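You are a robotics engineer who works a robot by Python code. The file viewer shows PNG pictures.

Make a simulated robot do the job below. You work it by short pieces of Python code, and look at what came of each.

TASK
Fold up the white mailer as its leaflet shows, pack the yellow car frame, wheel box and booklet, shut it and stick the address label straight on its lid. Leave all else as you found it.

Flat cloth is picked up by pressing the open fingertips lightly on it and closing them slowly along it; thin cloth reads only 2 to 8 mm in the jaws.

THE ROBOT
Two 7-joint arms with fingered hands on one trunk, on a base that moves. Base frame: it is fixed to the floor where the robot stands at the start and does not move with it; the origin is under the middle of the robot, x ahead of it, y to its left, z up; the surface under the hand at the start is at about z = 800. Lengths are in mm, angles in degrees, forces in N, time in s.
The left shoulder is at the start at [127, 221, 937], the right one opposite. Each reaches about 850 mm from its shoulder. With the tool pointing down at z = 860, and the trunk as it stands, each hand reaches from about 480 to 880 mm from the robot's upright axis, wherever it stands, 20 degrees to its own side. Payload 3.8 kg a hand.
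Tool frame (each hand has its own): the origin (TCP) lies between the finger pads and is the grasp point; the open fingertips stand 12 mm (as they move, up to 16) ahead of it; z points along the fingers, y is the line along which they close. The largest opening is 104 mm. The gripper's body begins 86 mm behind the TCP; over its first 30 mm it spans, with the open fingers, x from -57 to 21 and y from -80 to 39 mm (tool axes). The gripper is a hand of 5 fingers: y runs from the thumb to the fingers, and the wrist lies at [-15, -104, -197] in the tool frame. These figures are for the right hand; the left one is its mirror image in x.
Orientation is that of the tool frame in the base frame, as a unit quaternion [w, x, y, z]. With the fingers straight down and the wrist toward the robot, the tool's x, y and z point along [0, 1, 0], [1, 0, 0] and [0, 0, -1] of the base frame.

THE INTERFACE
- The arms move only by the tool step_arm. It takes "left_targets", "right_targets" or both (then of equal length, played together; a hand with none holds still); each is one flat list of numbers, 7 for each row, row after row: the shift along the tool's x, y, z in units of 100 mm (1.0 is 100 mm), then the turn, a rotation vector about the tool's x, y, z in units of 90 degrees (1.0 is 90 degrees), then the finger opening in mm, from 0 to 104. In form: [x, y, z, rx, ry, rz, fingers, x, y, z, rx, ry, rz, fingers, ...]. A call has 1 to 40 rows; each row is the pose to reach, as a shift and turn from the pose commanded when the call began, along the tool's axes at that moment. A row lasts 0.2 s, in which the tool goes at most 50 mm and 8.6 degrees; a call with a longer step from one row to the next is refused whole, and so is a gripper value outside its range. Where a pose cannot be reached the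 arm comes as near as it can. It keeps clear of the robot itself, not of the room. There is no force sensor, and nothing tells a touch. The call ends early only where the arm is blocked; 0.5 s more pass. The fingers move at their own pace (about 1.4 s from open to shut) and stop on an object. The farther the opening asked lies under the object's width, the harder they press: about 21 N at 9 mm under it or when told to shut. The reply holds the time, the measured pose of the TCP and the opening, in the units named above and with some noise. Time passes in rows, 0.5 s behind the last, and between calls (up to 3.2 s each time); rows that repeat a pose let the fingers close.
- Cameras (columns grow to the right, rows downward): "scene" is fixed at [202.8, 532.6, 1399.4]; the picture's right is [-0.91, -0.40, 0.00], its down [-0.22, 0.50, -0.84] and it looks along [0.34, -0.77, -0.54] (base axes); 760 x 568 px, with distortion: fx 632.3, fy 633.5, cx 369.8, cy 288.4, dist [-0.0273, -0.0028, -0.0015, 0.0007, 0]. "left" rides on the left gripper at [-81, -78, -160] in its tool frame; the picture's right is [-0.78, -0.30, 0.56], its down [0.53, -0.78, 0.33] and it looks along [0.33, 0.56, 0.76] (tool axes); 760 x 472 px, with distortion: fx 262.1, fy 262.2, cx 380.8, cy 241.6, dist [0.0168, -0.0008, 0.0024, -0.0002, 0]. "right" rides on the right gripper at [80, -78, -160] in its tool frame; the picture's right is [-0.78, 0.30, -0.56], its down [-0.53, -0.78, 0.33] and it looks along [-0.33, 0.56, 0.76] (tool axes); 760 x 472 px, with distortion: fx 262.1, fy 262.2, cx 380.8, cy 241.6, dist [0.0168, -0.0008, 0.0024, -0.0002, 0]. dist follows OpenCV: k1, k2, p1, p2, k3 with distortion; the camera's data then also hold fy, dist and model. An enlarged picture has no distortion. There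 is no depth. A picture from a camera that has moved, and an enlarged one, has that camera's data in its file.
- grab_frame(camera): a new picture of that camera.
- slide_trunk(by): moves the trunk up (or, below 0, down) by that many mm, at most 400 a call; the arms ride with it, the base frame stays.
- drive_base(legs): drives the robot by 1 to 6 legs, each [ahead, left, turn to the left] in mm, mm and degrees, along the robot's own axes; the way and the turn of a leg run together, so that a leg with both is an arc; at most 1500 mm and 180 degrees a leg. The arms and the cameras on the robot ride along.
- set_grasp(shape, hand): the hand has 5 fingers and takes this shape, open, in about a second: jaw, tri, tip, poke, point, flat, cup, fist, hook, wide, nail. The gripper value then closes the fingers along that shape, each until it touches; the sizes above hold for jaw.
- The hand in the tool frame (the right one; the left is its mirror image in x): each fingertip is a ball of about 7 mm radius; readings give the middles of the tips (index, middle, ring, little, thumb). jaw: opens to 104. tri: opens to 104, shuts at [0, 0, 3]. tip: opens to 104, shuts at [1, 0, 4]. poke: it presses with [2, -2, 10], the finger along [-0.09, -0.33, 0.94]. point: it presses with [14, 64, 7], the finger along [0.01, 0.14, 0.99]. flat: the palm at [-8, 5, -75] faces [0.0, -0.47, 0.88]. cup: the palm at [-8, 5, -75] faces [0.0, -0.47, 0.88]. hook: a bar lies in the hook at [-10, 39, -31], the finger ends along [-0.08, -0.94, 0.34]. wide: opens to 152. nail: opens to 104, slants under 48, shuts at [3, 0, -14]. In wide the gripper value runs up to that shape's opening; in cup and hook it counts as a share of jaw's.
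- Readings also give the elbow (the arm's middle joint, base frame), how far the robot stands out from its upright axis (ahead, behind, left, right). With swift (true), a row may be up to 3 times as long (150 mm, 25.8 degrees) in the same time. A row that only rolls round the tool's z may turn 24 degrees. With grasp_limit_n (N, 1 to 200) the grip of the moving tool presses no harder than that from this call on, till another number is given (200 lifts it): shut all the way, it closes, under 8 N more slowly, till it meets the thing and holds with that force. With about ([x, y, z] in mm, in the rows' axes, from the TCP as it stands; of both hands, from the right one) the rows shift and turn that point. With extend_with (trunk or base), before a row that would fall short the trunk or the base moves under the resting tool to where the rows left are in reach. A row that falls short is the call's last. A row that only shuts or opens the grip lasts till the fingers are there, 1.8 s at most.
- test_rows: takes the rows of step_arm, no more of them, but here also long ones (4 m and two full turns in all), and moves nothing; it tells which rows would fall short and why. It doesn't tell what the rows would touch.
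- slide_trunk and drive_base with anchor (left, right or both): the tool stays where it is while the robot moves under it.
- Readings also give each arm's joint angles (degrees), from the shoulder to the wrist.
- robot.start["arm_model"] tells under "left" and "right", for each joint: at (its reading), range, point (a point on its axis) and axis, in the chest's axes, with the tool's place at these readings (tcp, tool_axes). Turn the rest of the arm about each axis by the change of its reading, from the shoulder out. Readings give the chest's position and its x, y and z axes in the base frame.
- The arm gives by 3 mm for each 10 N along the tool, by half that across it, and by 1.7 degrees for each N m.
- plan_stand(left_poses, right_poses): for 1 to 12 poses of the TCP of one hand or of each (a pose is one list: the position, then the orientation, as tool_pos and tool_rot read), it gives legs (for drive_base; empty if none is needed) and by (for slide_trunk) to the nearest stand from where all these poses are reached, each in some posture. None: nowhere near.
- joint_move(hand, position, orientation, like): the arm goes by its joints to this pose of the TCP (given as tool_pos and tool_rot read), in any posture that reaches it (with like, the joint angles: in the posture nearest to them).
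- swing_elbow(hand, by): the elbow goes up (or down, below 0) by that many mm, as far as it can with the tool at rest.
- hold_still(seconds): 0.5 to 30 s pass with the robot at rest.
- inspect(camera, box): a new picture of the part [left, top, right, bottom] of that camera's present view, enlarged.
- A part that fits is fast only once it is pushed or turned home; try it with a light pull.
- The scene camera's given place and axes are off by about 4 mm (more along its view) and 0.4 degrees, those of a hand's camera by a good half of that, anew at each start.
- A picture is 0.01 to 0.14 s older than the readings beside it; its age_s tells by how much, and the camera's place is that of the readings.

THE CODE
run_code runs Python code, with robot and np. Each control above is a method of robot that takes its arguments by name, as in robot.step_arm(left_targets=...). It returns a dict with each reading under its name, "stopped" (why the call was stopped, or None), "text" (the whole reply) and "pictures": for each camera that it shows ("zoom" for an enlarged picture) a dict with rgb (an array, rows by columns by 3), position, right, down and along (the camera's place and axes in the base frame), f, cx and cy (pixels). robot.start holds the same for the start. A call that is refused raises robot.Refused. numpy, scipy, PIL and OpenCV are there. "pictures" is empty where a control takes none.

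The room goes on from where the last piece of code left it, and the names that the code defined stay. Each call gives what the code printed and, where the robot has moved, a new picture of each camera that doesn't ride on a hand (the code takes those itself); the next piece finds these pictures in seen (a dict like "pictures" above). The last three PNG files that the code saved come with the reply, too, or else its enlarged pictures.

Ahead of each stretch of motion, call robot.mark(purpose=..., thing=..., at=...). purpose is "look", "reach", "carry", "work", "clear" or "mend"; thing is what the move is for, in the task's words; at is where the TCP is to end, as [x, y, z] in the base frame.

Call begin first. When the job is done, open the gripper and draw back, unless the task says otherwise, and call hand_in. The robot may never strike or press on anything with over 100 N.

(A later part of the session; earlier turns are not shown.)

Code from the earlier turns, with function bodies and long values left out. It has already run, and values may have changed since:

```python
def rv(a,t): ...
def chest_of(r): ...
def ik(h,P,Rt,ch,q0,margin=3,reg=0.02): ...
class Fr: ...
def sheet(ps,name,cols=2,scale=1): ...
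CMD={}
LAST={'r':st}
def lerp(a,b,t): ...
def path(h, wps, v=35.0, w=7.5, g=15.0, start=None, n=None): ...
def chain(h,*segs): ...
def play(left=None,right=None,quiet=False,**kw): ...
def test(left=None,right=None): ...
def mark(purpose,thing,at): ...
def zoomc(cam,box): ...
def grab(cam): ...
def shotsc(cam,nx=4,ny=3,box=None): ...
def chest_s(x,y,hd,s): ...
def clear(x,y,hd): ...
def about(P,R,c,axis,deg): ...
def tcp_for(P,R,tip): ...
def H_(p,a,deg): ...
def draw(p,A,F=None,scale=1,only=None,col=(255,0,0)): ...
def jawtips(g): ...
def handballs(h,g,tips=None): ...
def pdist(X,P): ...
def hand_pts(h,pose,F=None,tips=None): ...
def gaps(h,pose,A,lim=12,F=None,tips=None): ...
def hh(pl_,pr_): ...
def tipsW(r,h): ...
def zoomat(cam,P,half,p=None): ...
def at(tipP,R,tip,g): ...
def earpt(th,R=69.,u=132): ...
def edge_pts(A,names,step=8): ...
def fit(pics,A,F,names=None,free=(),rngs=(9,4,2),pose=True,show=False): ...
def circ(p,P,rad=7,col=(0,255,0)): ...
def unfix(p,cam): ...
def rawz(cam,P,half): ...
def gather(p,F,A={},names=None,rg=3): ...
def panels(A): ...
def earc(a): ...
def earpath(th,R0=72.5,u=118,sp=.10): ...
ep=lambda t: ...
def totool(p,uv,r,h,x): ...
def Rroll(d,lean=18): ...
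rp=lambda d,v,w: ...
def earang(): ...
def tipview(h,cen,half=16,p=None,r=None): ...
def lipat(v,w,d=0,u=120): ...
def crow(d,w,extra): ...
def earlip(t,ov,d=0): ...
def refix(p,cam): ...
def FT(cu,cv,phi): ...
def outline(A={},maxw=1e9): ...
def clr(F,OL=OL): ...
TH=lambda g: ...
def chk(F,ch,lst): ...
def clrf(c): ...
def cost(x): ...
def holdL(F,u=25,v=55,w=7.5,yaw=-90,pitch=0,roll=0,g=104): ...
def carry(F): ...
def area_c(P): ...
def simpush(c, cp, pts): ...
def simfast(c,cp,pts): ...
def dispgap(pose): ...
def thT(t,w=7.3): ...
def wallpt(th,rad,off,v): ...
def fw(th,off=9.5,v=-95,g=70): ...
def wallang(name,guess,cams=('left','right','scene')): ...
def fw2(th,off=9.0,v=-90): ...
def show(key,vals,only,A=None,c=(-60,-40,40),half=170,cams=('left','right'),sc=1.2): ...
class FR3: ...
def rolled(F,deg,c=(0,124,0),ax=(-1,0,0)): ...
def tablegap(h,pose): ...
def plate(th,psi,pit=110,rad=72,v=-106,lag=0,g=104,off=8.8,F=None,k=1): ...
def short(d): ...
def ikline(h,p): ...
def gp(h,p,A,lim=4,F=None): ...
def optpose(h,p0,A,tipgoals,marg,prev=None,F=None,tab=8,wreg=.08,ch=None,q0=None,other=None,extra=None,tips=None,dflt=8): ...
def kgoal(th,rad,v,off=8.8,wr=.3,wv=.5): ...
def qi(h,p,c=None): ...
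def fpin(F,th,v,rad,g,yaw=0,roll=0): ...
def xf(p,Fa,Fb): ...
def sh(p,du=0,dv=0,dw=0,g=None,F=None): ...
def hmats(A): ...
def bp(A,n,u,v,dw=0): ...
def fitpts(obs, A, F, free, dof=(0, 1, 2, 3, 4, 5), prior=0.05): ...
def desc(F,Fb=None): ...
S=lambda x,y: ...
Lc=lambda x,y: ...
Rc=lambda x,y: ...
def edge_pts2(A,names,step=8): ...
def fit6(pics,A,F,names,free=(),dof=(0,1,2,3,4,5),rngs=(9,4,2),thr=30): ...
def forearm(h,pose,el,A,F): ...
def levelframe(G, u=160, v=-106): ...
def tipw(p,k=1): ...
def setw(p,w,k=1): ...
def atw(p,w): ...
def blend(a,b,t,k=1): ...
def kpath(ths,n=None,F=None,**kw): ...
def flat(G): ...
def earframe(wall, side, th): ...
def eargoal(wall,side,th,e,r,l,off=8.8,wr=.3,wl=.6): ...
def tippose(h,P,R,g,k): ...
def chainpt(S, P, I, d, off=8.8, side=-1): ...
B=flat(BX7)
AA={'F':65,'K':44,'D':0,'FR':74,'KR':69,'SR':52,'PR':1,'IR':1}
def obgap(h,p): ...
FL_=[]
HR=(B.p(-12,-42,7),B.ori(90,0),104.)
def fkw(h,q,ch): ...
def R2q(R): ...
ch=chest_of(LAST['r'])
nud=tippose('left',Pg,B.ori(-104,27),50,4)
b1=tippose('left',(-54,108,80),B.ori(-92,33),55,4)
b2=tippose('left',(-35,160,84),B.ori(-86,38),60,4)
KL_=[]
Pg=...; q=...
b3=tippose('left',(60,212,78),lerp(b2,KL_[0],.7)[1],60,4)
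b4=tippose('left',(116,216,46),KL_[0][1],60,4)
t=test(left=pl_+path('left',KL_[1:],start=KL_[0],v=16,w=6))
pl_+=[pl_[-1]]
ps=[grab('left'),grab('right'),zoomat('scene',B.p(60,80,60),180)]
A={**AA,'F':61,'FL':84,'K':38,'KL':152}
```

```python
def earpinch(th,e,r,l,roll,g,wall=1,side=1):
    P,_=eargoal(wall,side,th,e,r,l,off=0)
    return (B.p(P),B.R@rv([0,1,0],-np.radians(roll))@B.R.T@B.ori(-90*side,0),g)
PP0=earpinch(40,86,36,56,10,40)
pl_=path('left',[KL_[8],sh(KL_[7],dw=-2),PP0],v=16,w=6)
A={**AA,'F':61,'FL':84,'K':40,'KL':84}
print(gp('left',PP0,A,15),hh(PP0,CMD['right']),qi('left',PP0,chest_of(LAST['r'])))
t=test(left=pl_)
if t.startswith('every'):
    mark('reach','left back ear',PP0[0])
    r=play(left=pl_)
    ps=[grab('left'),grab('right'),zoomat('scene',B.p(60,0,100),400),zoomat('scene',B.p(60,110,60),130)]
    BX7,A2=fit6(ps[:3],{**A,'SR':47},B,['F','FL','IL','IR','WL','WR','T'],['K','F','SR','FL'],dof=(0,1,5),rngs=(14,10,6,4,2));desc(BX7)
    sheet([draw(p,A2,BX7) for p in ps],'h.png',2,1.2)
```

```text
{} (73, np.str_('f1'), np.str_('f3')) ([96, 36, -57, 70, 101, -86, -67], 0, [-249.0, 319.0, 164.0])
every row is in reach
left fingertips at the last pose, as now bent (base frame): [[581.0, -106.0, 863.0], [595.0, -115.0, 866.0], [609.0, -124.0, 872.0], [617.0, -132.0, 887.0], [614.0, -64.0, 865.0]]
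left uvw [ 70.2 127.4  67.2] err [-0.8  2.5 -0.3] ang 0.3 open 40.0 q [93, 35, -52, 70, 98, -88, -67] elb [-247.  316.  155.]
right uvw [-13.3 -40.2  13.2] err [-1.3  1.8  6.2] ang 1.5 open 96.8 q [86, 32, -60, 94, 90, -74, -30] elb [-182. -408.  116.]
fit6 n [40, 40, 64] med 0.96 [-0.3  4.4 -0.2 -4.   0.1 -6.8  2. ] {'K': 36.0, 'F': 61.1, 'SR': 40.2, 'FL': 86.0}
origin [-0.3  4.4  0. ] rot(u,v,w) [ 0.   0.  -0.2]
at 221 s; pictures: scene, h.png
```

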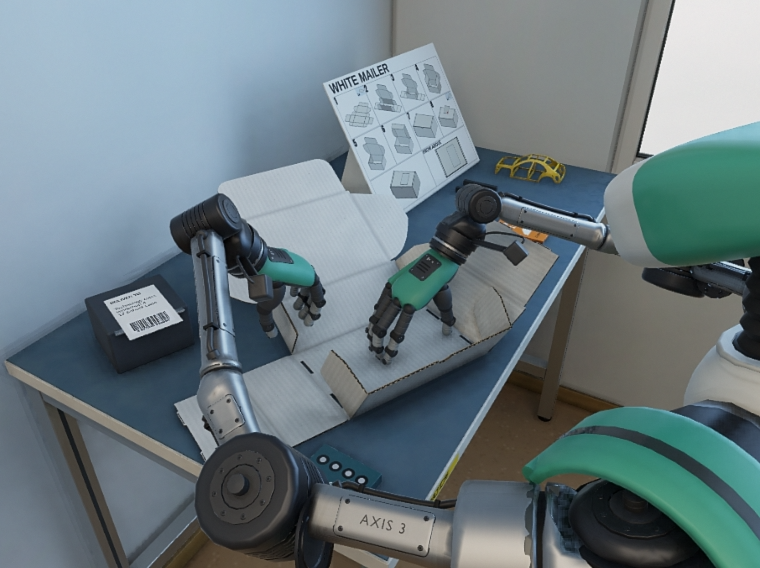

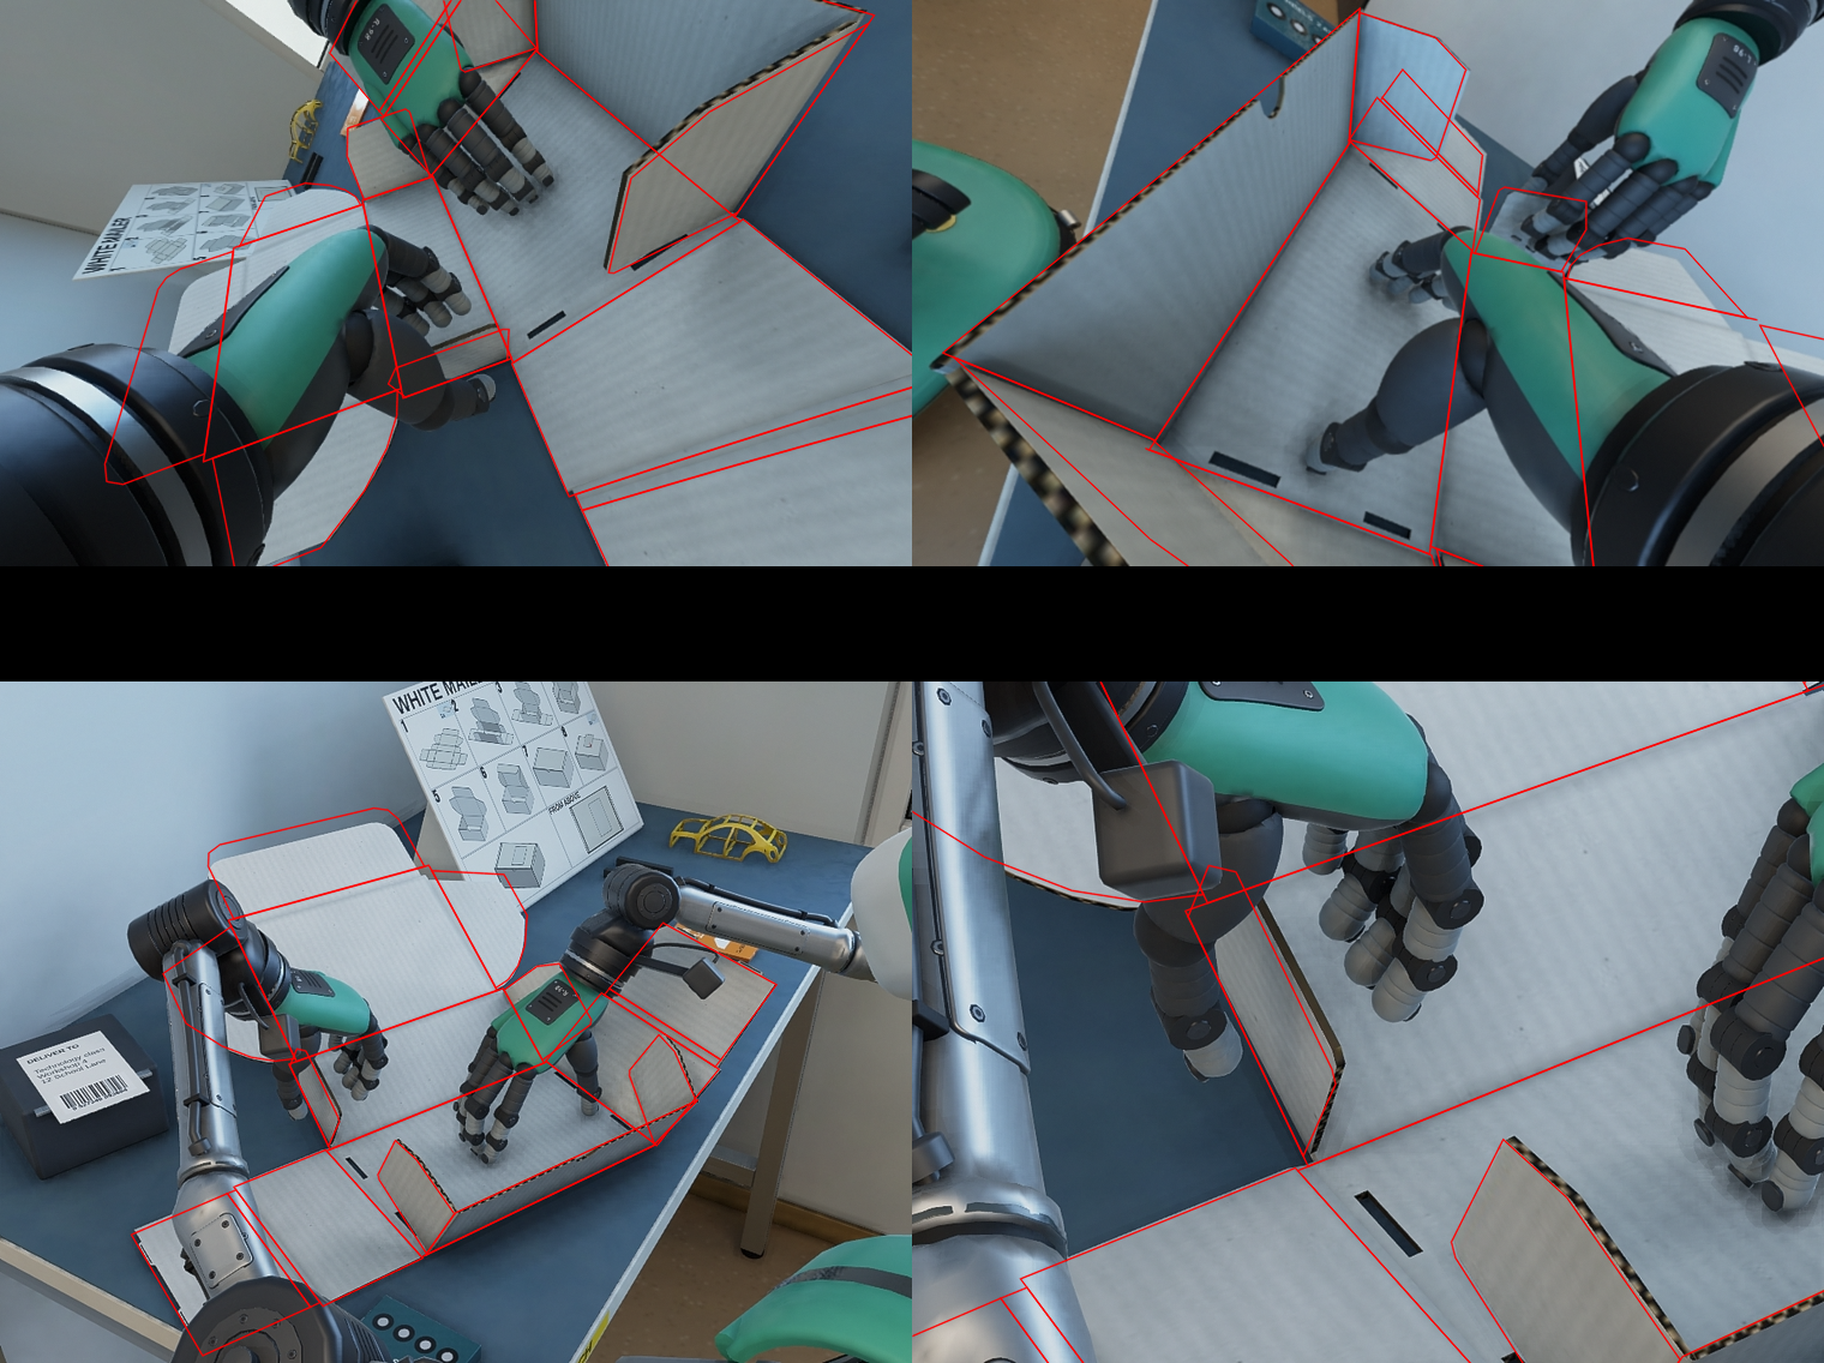

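```python
BX7,A2=fit6(ps[:3],{**A,'SR':43,'K':32,'FL':85,'KL':86},B,['F','FL','IL','IR','WL','WR','T'],['K','F','SR','FL'],dof=(0,1,5),rngs=(6,4,2));desc(BX7)
sheet([draw(p,A2,BX7) for p in ps],'h.png',2,1.2)
O,er,n,s=earframe(1,1,A2['K']);X=flat(BX7).inv(tipsW(LAST['r'],'left'))-O;print(np.c_[X@er,X@n,X@s].round())
```

```text
fit6 n [65, 45, 108] med 0.60 [ 0.5  2.3 -0.4 -0.9 -0.6 -2.6 -0.9] {'K': 31.1, 'F': 60.4, 'SR': 40.4, 'FL': 84.1}
origin [0.5 2.3 0. ] rot(u,v,w) [ 0.   0.  -0.4]
[[ 18.  60. -23.]
 [ 34.  53. -23.]
 [ 51.  50. -23.]
 [ 69.  57. -25.]
 [ 23.  59.  32.]]
at 221 s; pictures: h.png
```

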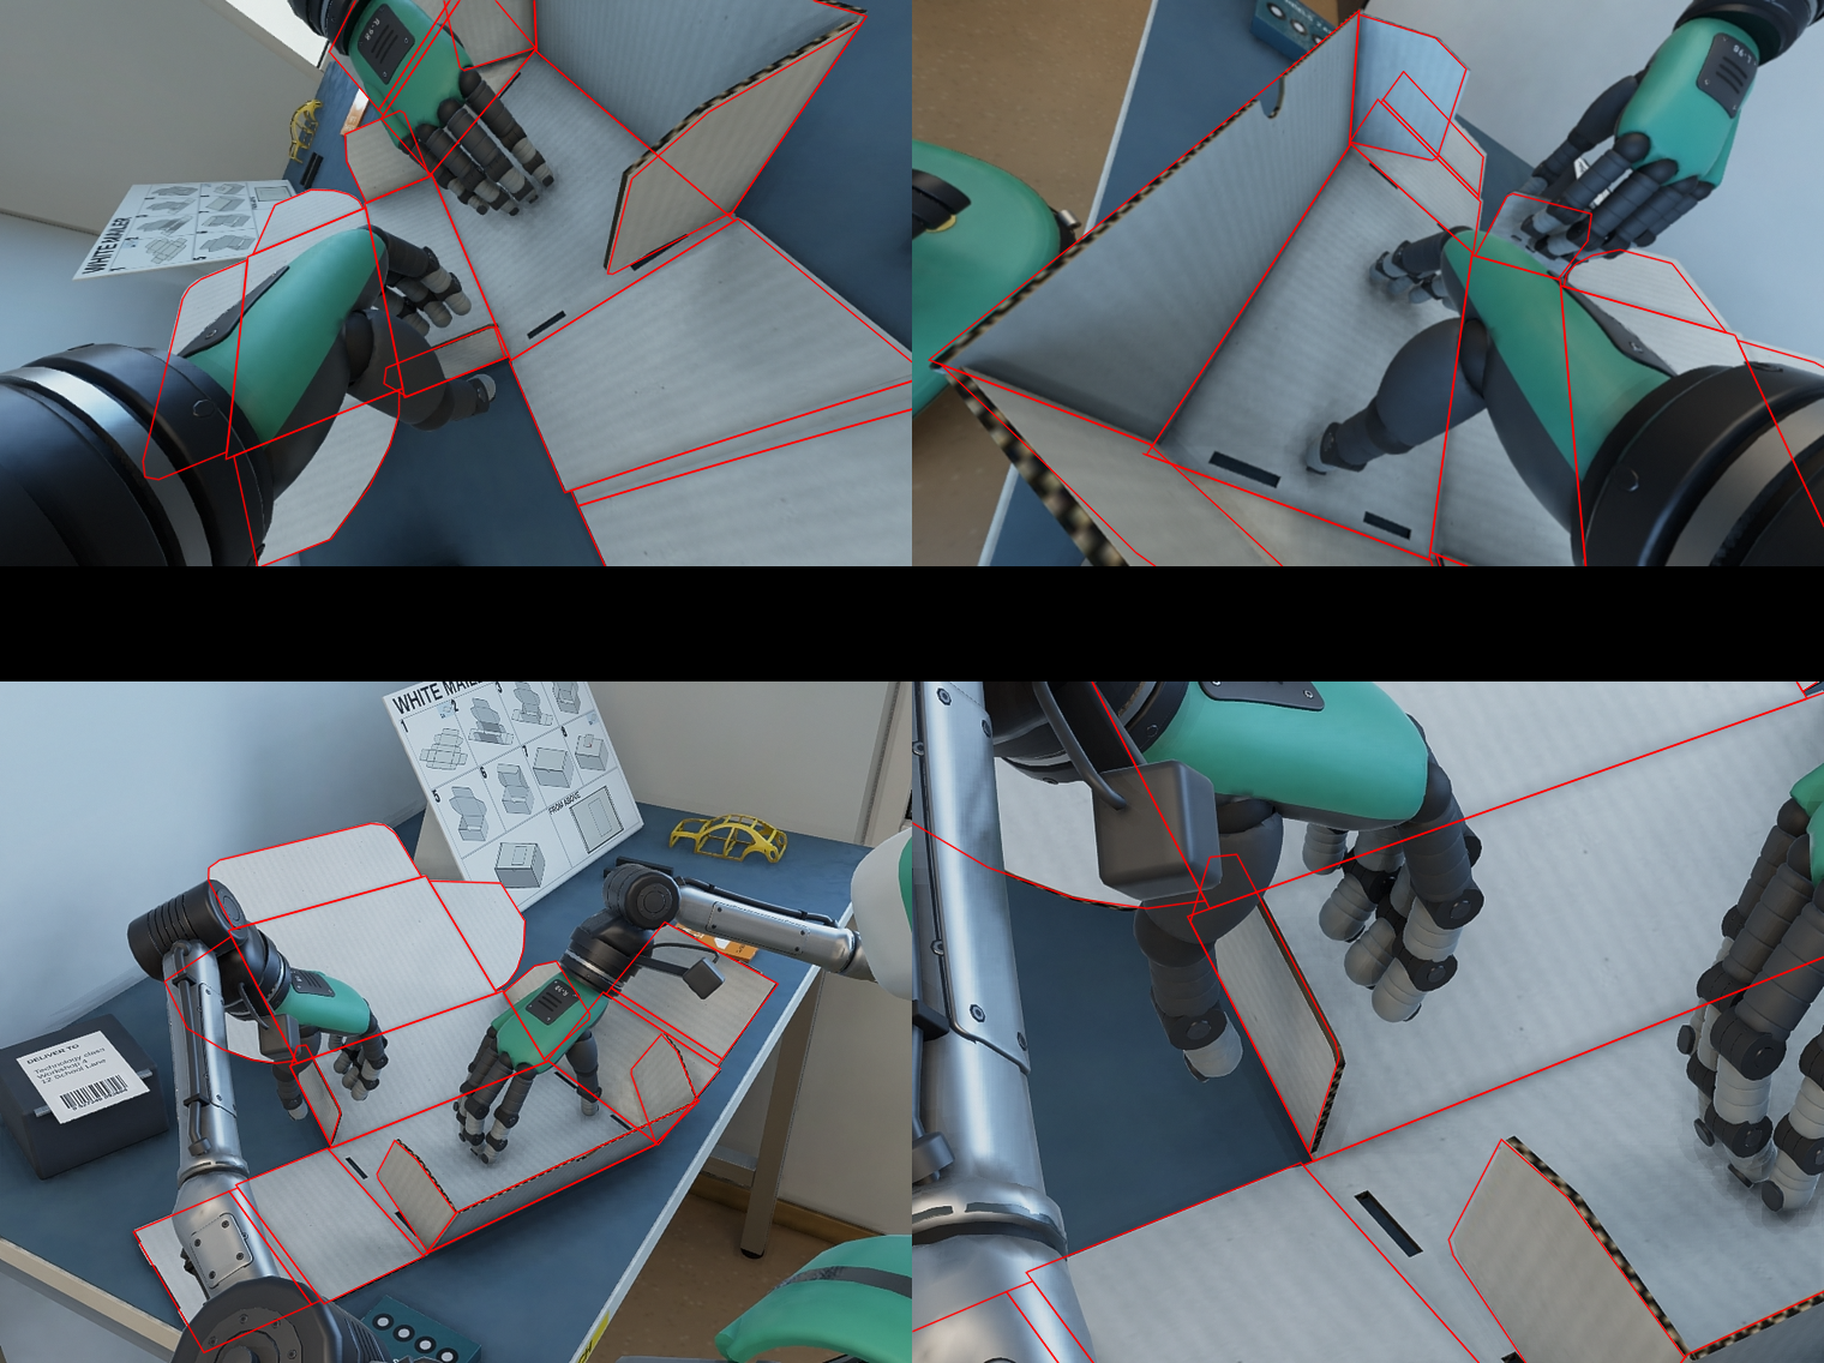

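```python
B=flat(BX7);AA.update({'K':31,'F':60.4,'SR':40,'FL':84,'KL':86})
PP0=earpinch(31,87,39,54,6,26)
mark('work','left back ear: pinch it and draw the back wall upright',earpinch(90,90,39,54,22,0)[0])
r=play(left=path('left',[PP0],n=2),quiet=True)
r=play(left=[(PP0[0],PP0[1],0.)],quiet=True)
O,er,n,s=earframe(1,1,31);X=B.inv(tipsW(r,'left'))-O;print(np.c_[X@er,X@n,X@s].round())
ths=np.linspace(38,90,9)
pl_=[earpinch(t,88+2*(t-31)/59,38.5,53.5,6+16*(t-31)/59,0.) for t in ths]
print([ (hh(p,CMD['right'])[0],gp('left',p,{**AA,'K':t},6)) for p,t in zip(pl_[::4],ths[::4])])
r=play(left=pl_)
ps=[grab('left'),grab('right'),zoomat('scene',B.p(40,0,130),400),zoomat('scene',B.p(20,110,60),130)]
BX7,A2=fit6(ps[:3],{**AA,'K':86,'KL':90,'KR':80},B,['F','FL','IL','IR','WL','WR','T'],['K','F','SR','FL'],dof=(0,1,5),rngs=(20,12,6,4,2));desc(BX7)
sheet([draw(p,A2,BX7) for p in ps],'h.png',2,1.2)
```

```text
[[29. 55. -1.]
 [46. 47. -2.]
 [62. 42. -2.]
 [81. 47. -2.]
 [36. 51. 12.]]
[(80, {'f2-KL': 0, 'f1-KL': -1, 'f0-KL': 0, 'f3-KL': 2, 'th-KL': -3}), (64, {'f2-KL': 0, 'f1-KL': 0, 'f0-KL': 1, 'f3-KL': 2, 'th-KL': -4}), (50, {'f2-KL': 1, 'f1-KL': 1, 'f0-KL': 2, 'f3-KL': 2, 'th-KL': -5})]
left uvw [ 27.  121.5  46.8] err [1.2 0.5 6.7] ang 1.4 open 0.0 q [81, 50, -49, 97, 95, -73, -65] elb [-314.  365.  125.]
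right uvw [-13.9 -40.3  12.6] err [-1.8  4.1  5.6] ang 1.3 open 93.2 q [86, 32, -60, 94, 90, -75, -30] elb [-179. -408.  113.]
fit6 n [12, 25, 117] med 0.55 [-2.2  3.7  2.3 -3.5 -1.2 -7.5  0.1] {'K': 82.5, 'F': 59.2, 'SR': 32.5, 'FL': 84.1}
origin [-2.2  3.7  0. ] rot(u,v,w) [0.  0.  2.3]
at 228 s; pictures: scene, h.png
```

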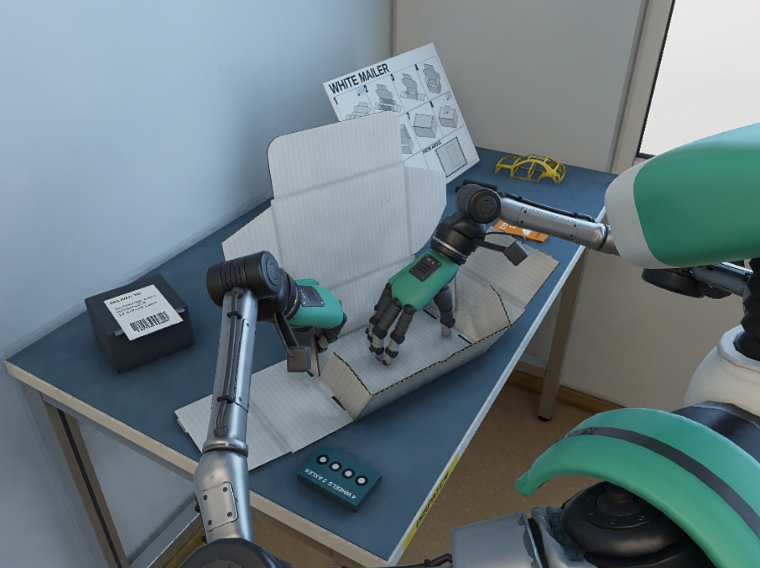

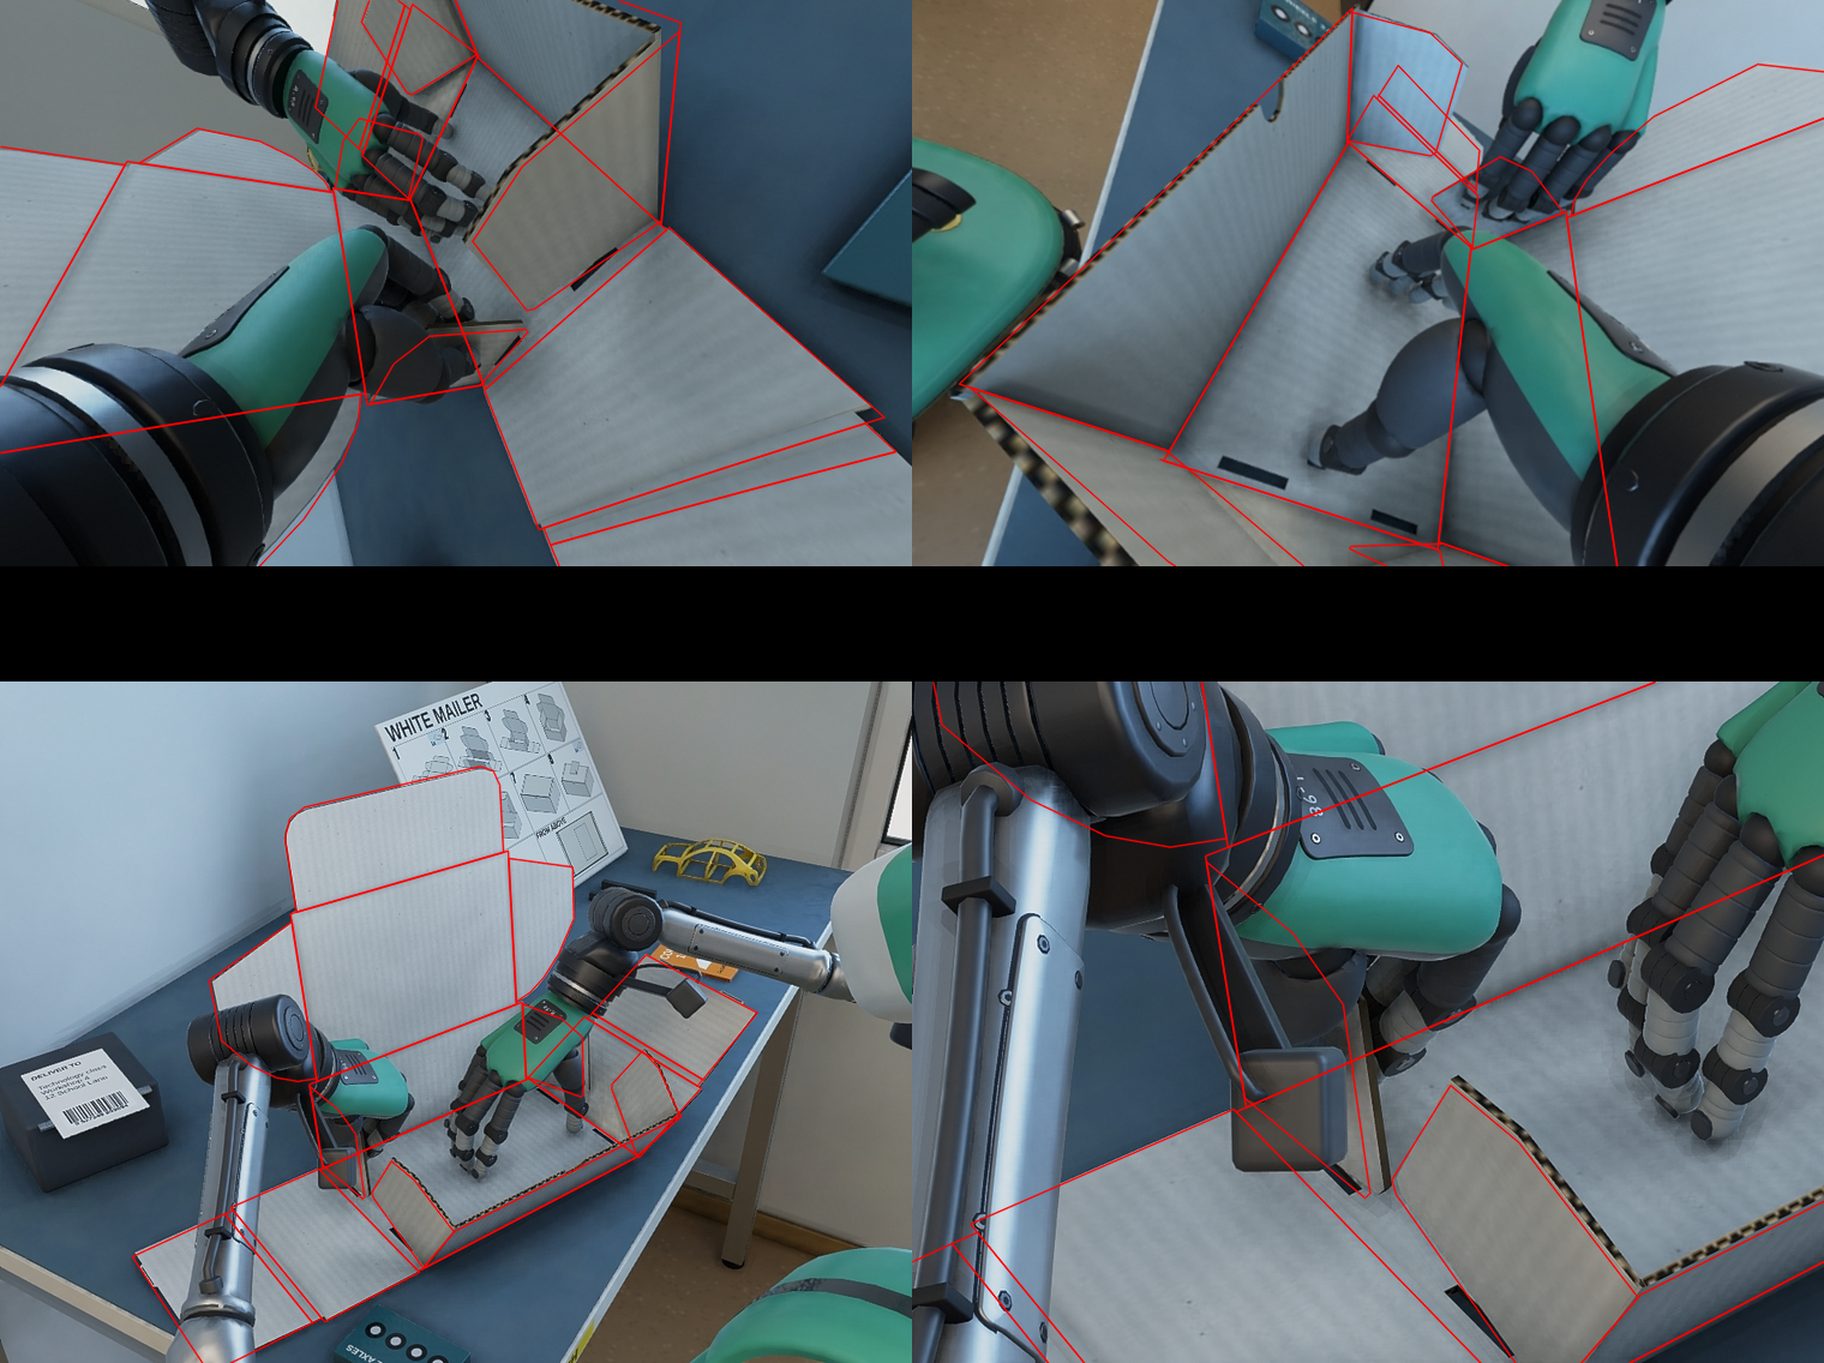

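```python
B=flat(BX7);AA.update(A2)
z1=zoomat('scene',B.p(30,-135,35),75);z2=zoomat('left',B.p(30,-135,35),110);z3=zoomat('right',B.p(50,-125,15),70);z4=zoomat('left',B.p(15,120,15),50)
ims=[]
for p in (z1,z2,z3):
    q=dict(p)
    for a,col in zip((65,75,85),((255,0,0),(0,255,0),(0,0,255))): q['rgb']=draw(q,{**AA,'KR':a},B,only=['KR'],col=col)
    ims.append(q['rgb'])
sheet([z1]+ims+[z4],'h.png',2,1.1)
O,er,n,s=earframe(1,1,AA['K']);X=B.inv(tipsW(LAST['r'],'left'))-O;print(np.c_[X@er,X@n,X@s].round())
```

```text
[[ 32.  57.  -9.]
 [ 42.  40.  -9.]
 [ 53.  27. -10.]
 [ 72.  22.  -8.]
 [ 37.  48.   3.]]
at 230 s; pictures: h.png
```

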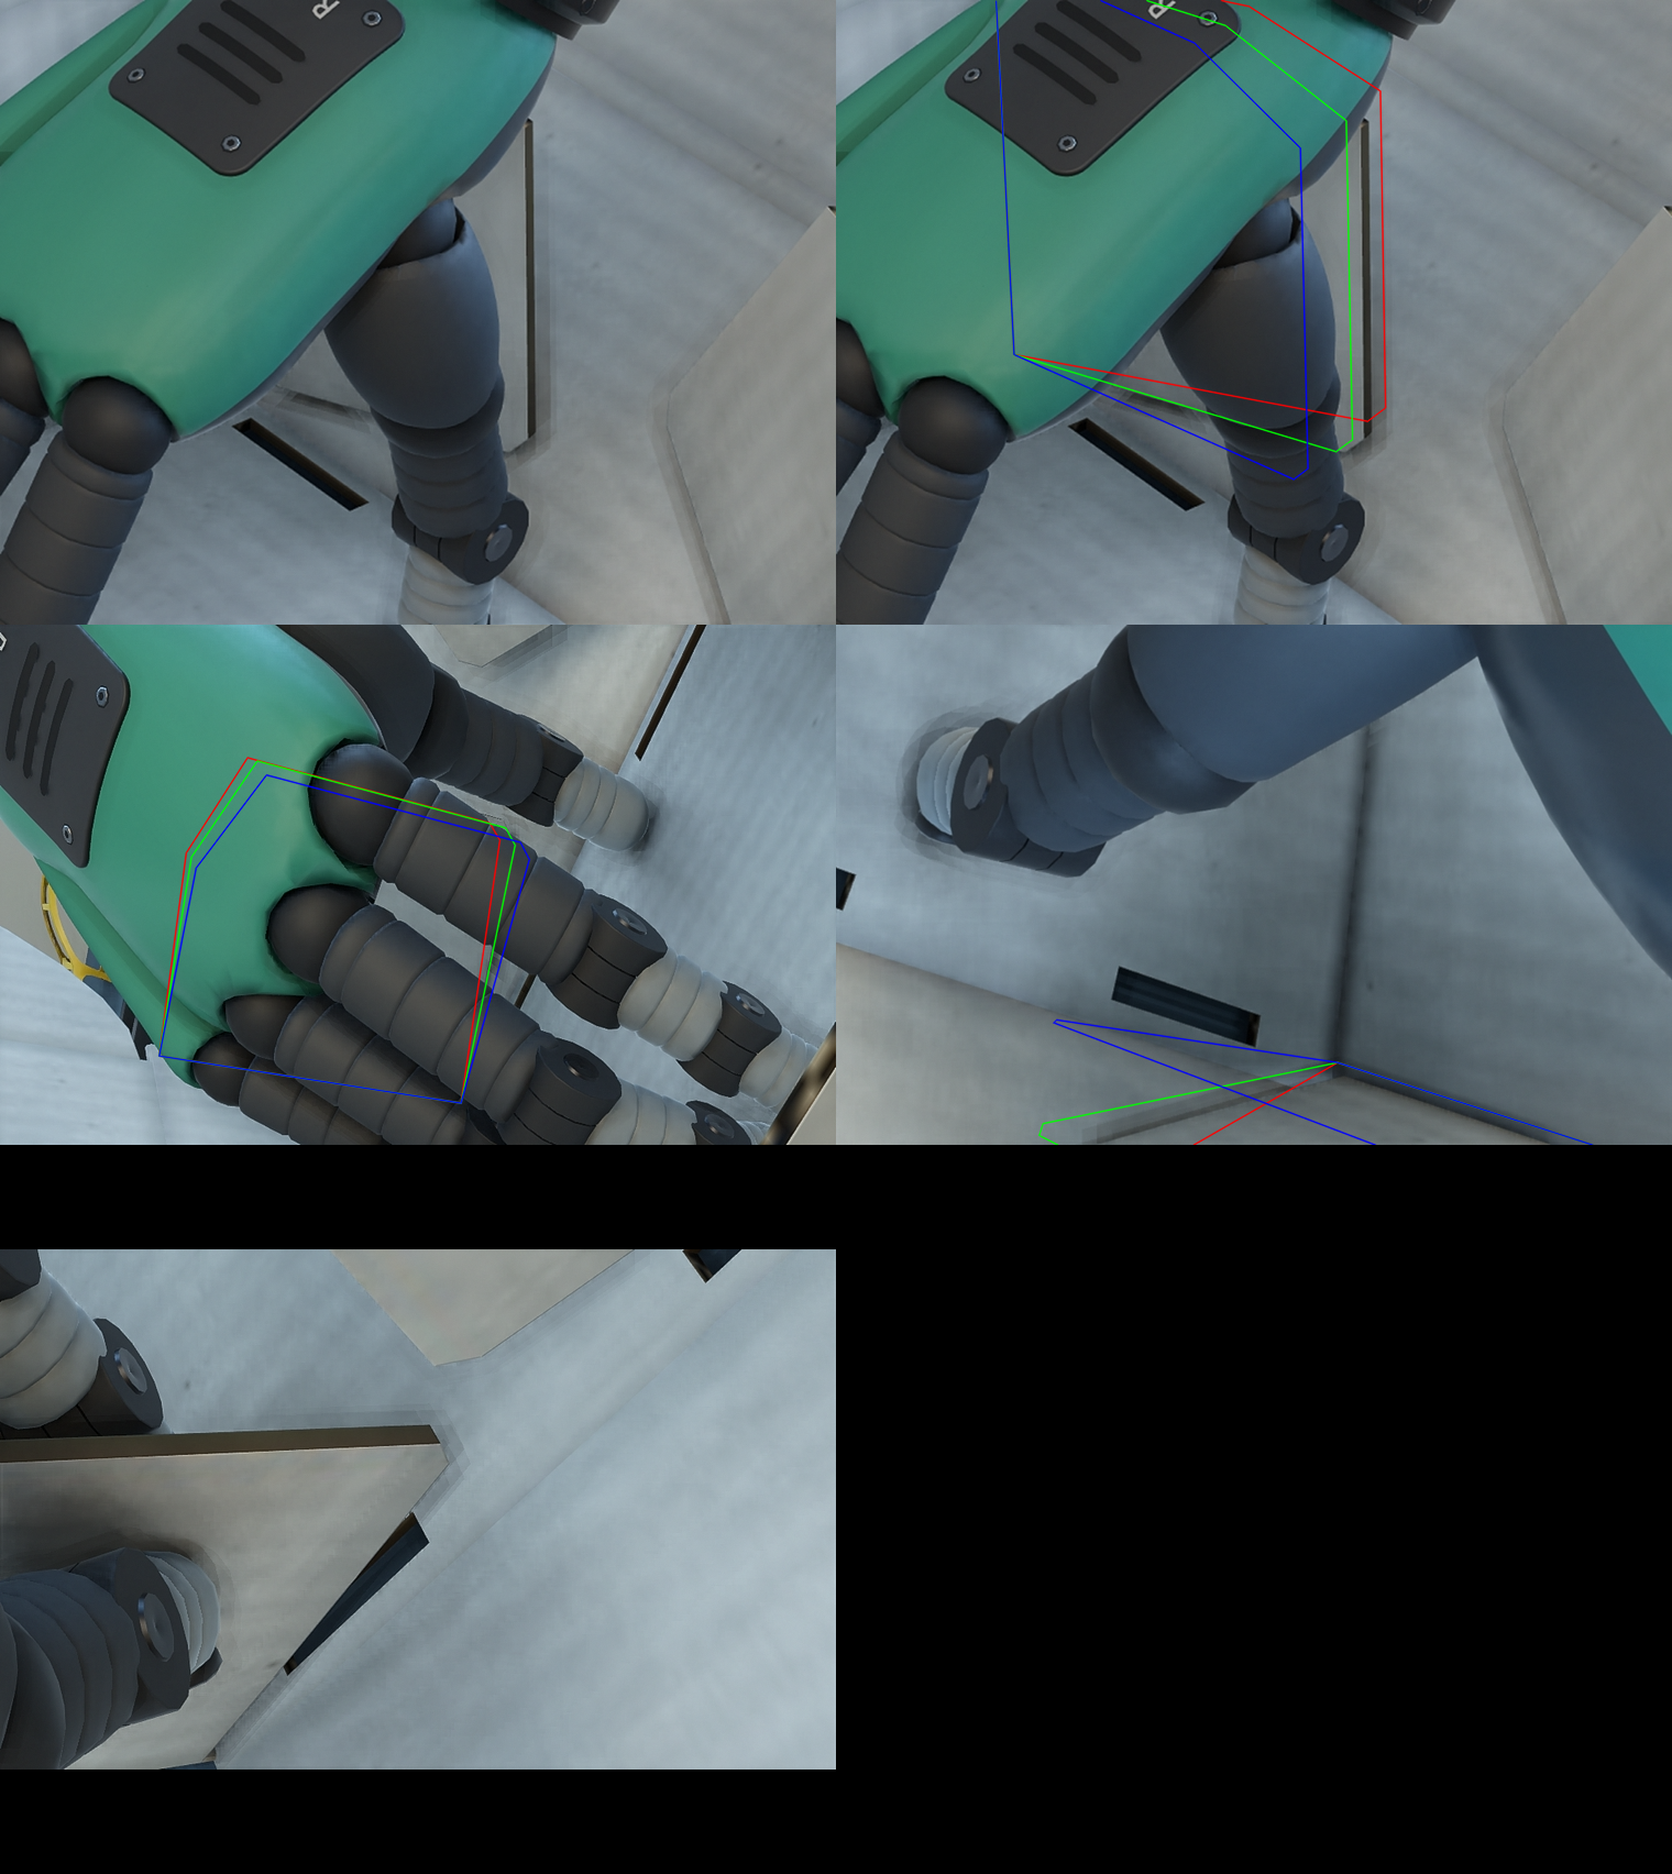

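```python
AA.update({'KR':72,'KL':93,'FR':74,'FL':84,'SR':33})
def Rr_(roll,yaw=90,pit=0): return B.R@rv([0,1,0],-np.radians(roll))@B.R.T@B.ori(yaw,pit)
c=CMD['right']
n0=sh(c,dw=30,g=90);n1=tippose('right',(-10,-112,104),Rr_(12,88,12),62,4);n2=tippose('right',(12,-162,100),Rr_(24,86,18),58,4);n3=tippose('right',(26,-162,58),Rr_(26,86,18),58,4)
n4=tippose('right',(27,-122,54),Rr_(26,86,18),58,4)
pr_=chain('right',([n0,n1,n2,n3],dict(v=26)),([n4],dict(v=14)))
for p in pr_: print(tipw(p,4).round(),gp('right',p,AA,8),hh(CMD['left'],p)[0])
test(right=pr_)
```

```text
[ -14. -102.   29.] {} 44
[ -13. -103.   49.] {} 54
[ -12. -107.   69.] {} 68
[ -11. -110.   89.] {} 85
[  -8. -118.  103.] {} 105
[   2. -138.  102.] {} 126
[  11. -159.  100.] {} 148
[  19. -162.   80.] {} 146
[  26. -162.   58.] {} 144
[  26. -149.   57.] {'th-KR': -2} 131
[  27. -135.   55.] {'th-KR': -6} 117
[  27. -122.   54.] {'th-KR': 6} 104
every row is in reach
right fingertips at the last pose, as now bent (base frame): [[471.0, -183.0, 881.0], [484.0, -191.0, 888.0], [495.0, -199.0, 899.0], [495.0, -210.0, 920.0], [428.0, -284.0, 849.0]]
at 232 s; pictures: scene
```

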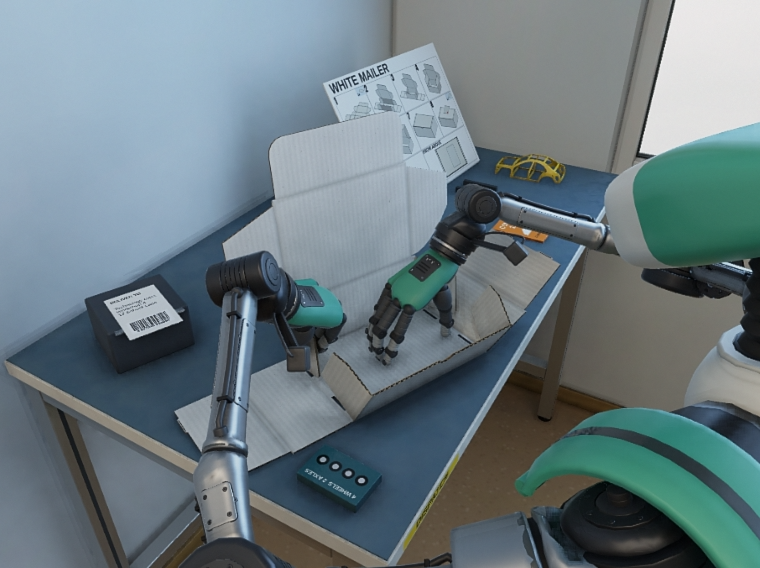

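```python
n1=tippose('right',(-10,-112,84),Rr_(10,88,12),62,4);n2=tippose('right',(2,-164,82),Rr_(22,86,18),58,4)
pr_=chain('right',([n0,n1,n2,n3],dict(v=26)),([n4],dict(v=14)))
print([gp('right',p,AA,8) for p in pr_])
mark('work','right back ear: push it in off the side wall',n4[0])
r=play(right=pr_)
ps=[grab('left'),grab('right'),zoomat('scene',B.p(40,0,130),400),zoomat('left',B.p(20,-120,40),120)]
BX7,A2=fit6(ps[:3],{**AA,'K':86,'KR':97,'SR':36},B,['F','FL','IL','IR','WL','WR','T'],['K','F','SR','FL'],dof=(0,1,5),rngs=(14,8,6,4,2));desc(BX7)
sheet([draw(p,A2,BX7) for p in ps],'h.png',2,1.2)
```

```text
[{}, {}, {}, {}, {}, {}, {}, {}, {'th-KR': -2}, {'th-KR': -6}, {'th-KR': 6}]
left uvw [ 33.1 115.   45.5] err [ 0.3 -1.   5.4] ang 0.7 open 0.0 q [81, 50, -49, 97, 96, -73, -65] elb [-297.  375.  129.]
right uvw [ 22.9 -88.1  68.3] err [-0.3 -0.5  0.9] ang 0.2 open 58.2 q [74, 48, -47, 109, 90, -53, -50] elb [-251. -477.   98.]
fit6 n [14, 35, 104] med 0.64 [ 4.5  2.3  1.2 -0.2  0.9 -0.8  0.8] {'K': 85.8, 'F': 60.1, 'SR': 35.2, 'FL': 84.8}
origin [4.5 2.3 0. ] rot(u,v,w) [0.  0.  1.2]
at 235 s; pictures: scene, h.png
```

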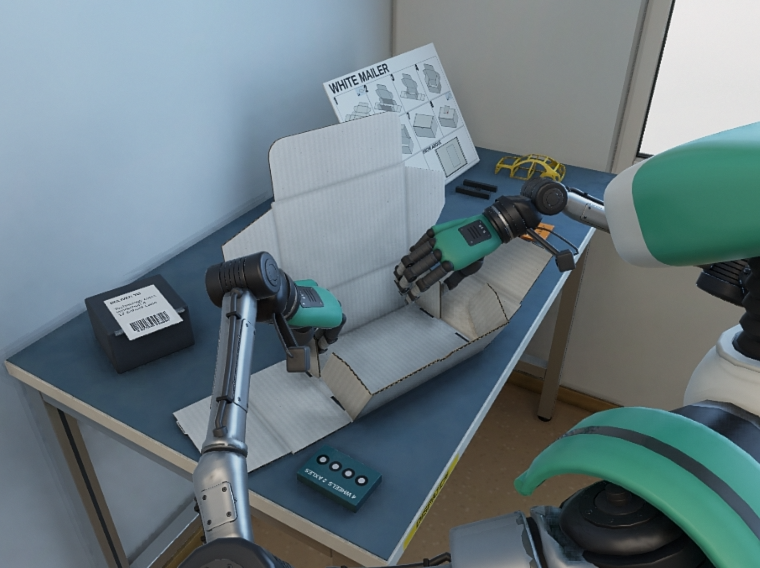

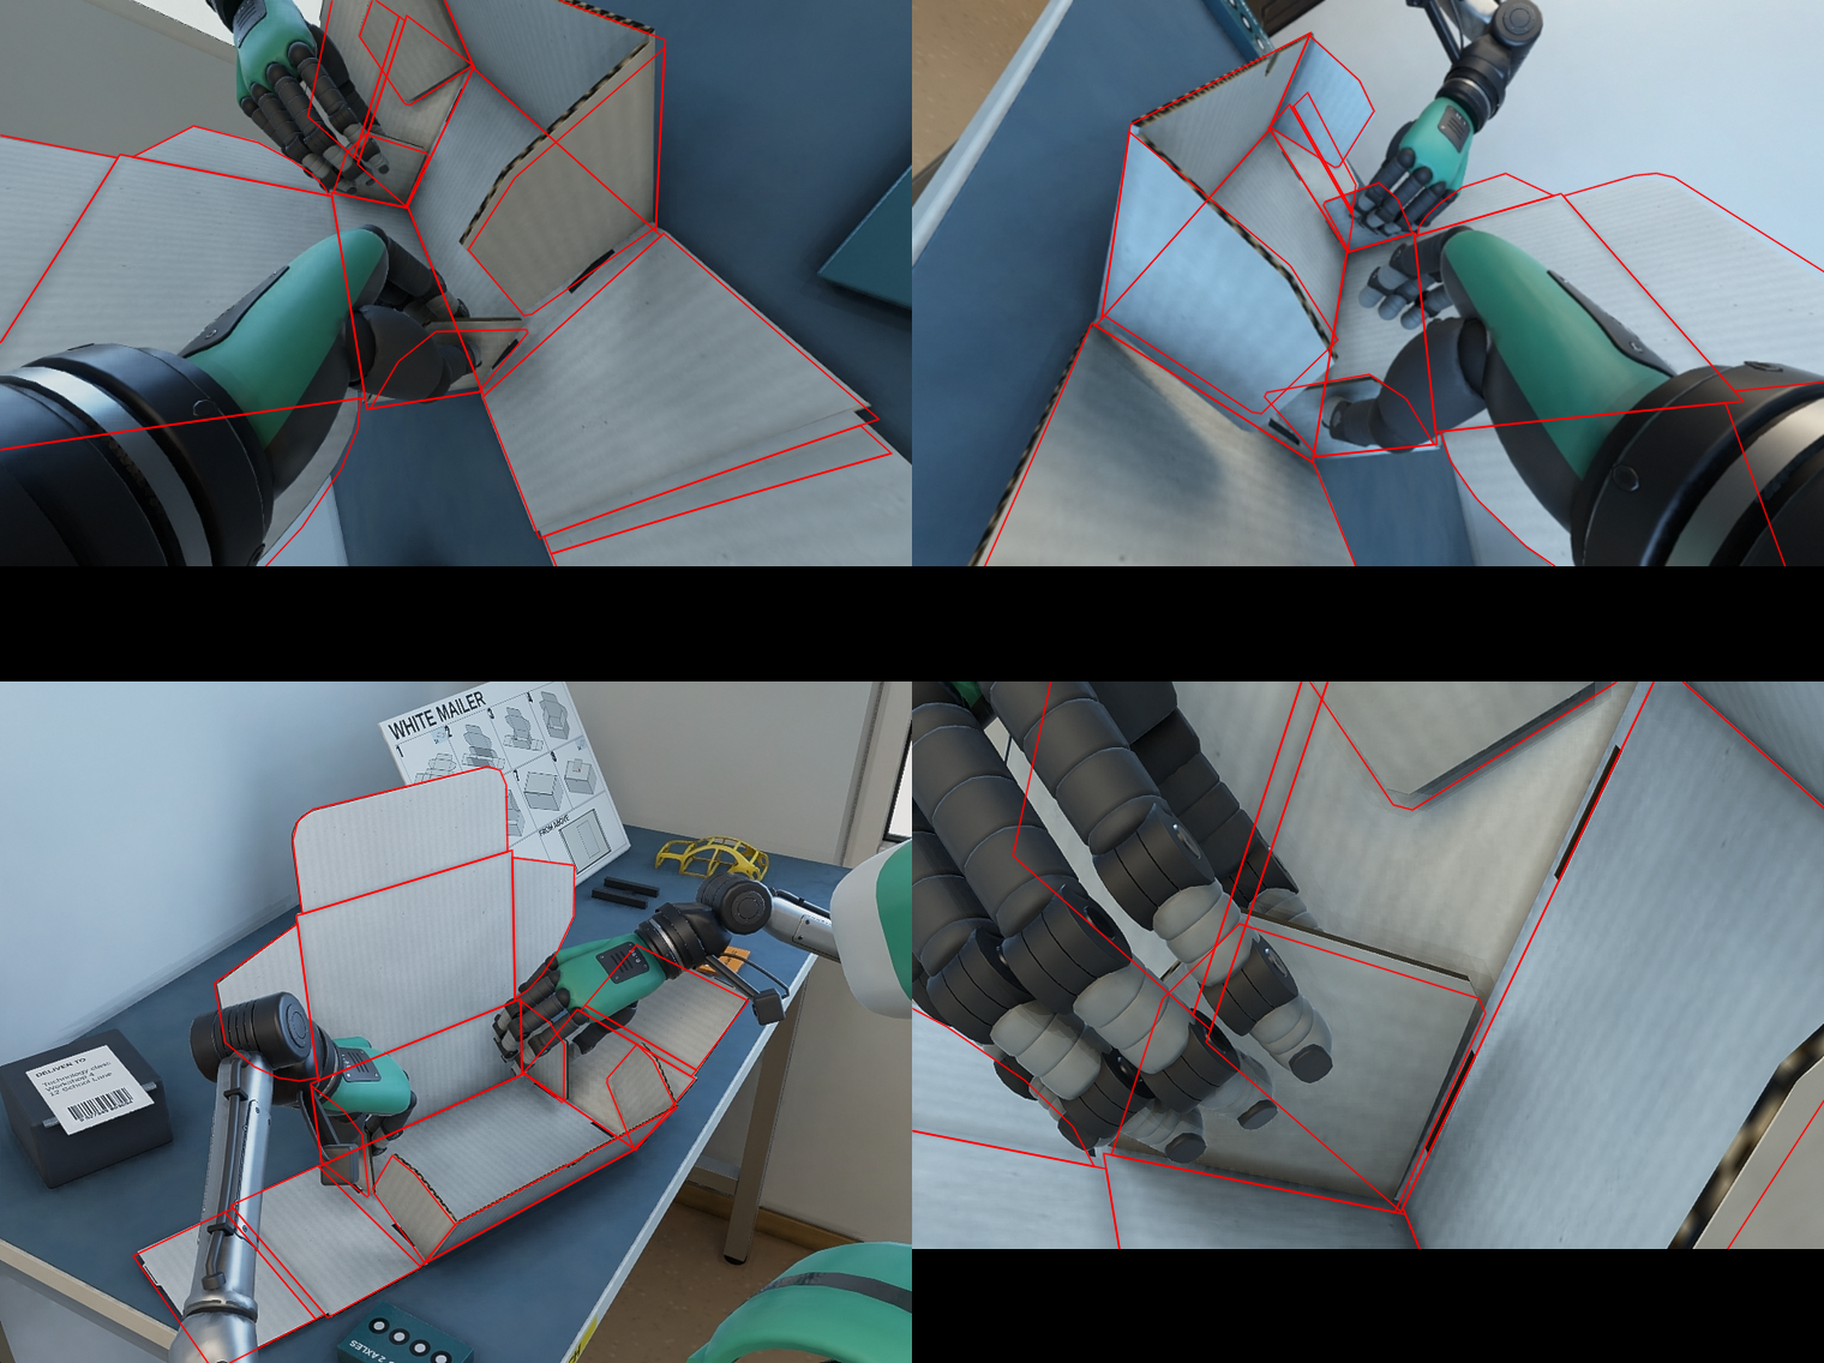

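```python
B=flat(BX7);AA.update(A2);AA.update({'KR':88,'FR':71,'KL':98})
c=CMD['left'];print(B.inv(c[0]))
Ln=(B.p(B.inv(c[0])[0]-2.5,121.5,B.inv(c[0])[2]-3.5),Rr_(22,-90),0.)
FP0=earpinch(60,74,45,46,20,44,wall=-1,side=-1);FP0=(FP0[0],Rr_(20,84),44.)
m1=tippose('right',(16,-158,64),Rr_(24,86,14),56,4);m2=tippose('right',(-30,-170,72),Rr_(22,85,6),52,4)
pr_=path('right',[m1,m2,FP0],v=20);pl_=path('left',[Ln],n=3)
print([gp('right',p,AA,8) for p in pr_])
t=test(left=pl_,right=pr_)
if t.startswith('every'):
    mark('reach','right front ear',FP0[0])
    r=play(left=pl_,right=pr_)
    ps=[grab('left'),grab('right'),zoomat('scene',B.p(40,0,130),400),zoomat('left',B.p(-20,-120,40),120)]
    BX7,A2=fit6(ps[:3],{**AA,'K':88,'KL':90},B,['F','FL','IL','IR','WL','WR','T'],['K','F','SR','FL'],dof=(0,1,5),rngs=(10,6,4,2));desc(BX7)
    sheet([draw(p,A2,BX7) for p in ps],'h.png',2,1.2)
```

```text
[ 30.66000089 113.07226735  40.1       ]
[{}, {}, {}, {}, {}, {}]
every row is in reach
left fingertips at the last pose, as now bent (base frame): [[557.0, -60.0, 832.0], [571.0, -66.0, 837.0], [584.0, -73.0, 847.0], [593.0, -74.0, 865.0], [567.0, -51.0, 835.0]]
right fingertips at the last pose, as now bent (base frame): [[375.0, -205.0, 858.0], [388.0, -213.0, 864.0], [401.0, -221.0, 873.0], [407.0, -228.0, 888.0], [338.0, -268.0, 859.0]]
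left uvw [ 28.4 120.5  42.6] err [ 0.3 -1.   6. ] ang 0.9 open 0.0 q [80, 52, -49, 100, 94, -71, -62] elb [-302.  388.  128.]
right uvw [ -66.  -134.3   63.7] err [-2.4 -0.6  1. ] ang 0.5 open 42.2 q [78, 56, -49, 127, 82, -69, -25] elb [-283. -506.  131.]
fit6 n [38, 33, 108] med 0.69 [ 7.8  2.4  4.  -0.6 -3.9 -5.2 -3. ] {'K': 87.4, 'F': 56.2, 'SR': 30.0, 'FL': 81.8}
origin [7.8 2.4 0. ] rot(u,v,w) [0. 0. 4.]
at 237 s; pictures: scene, h.png
```

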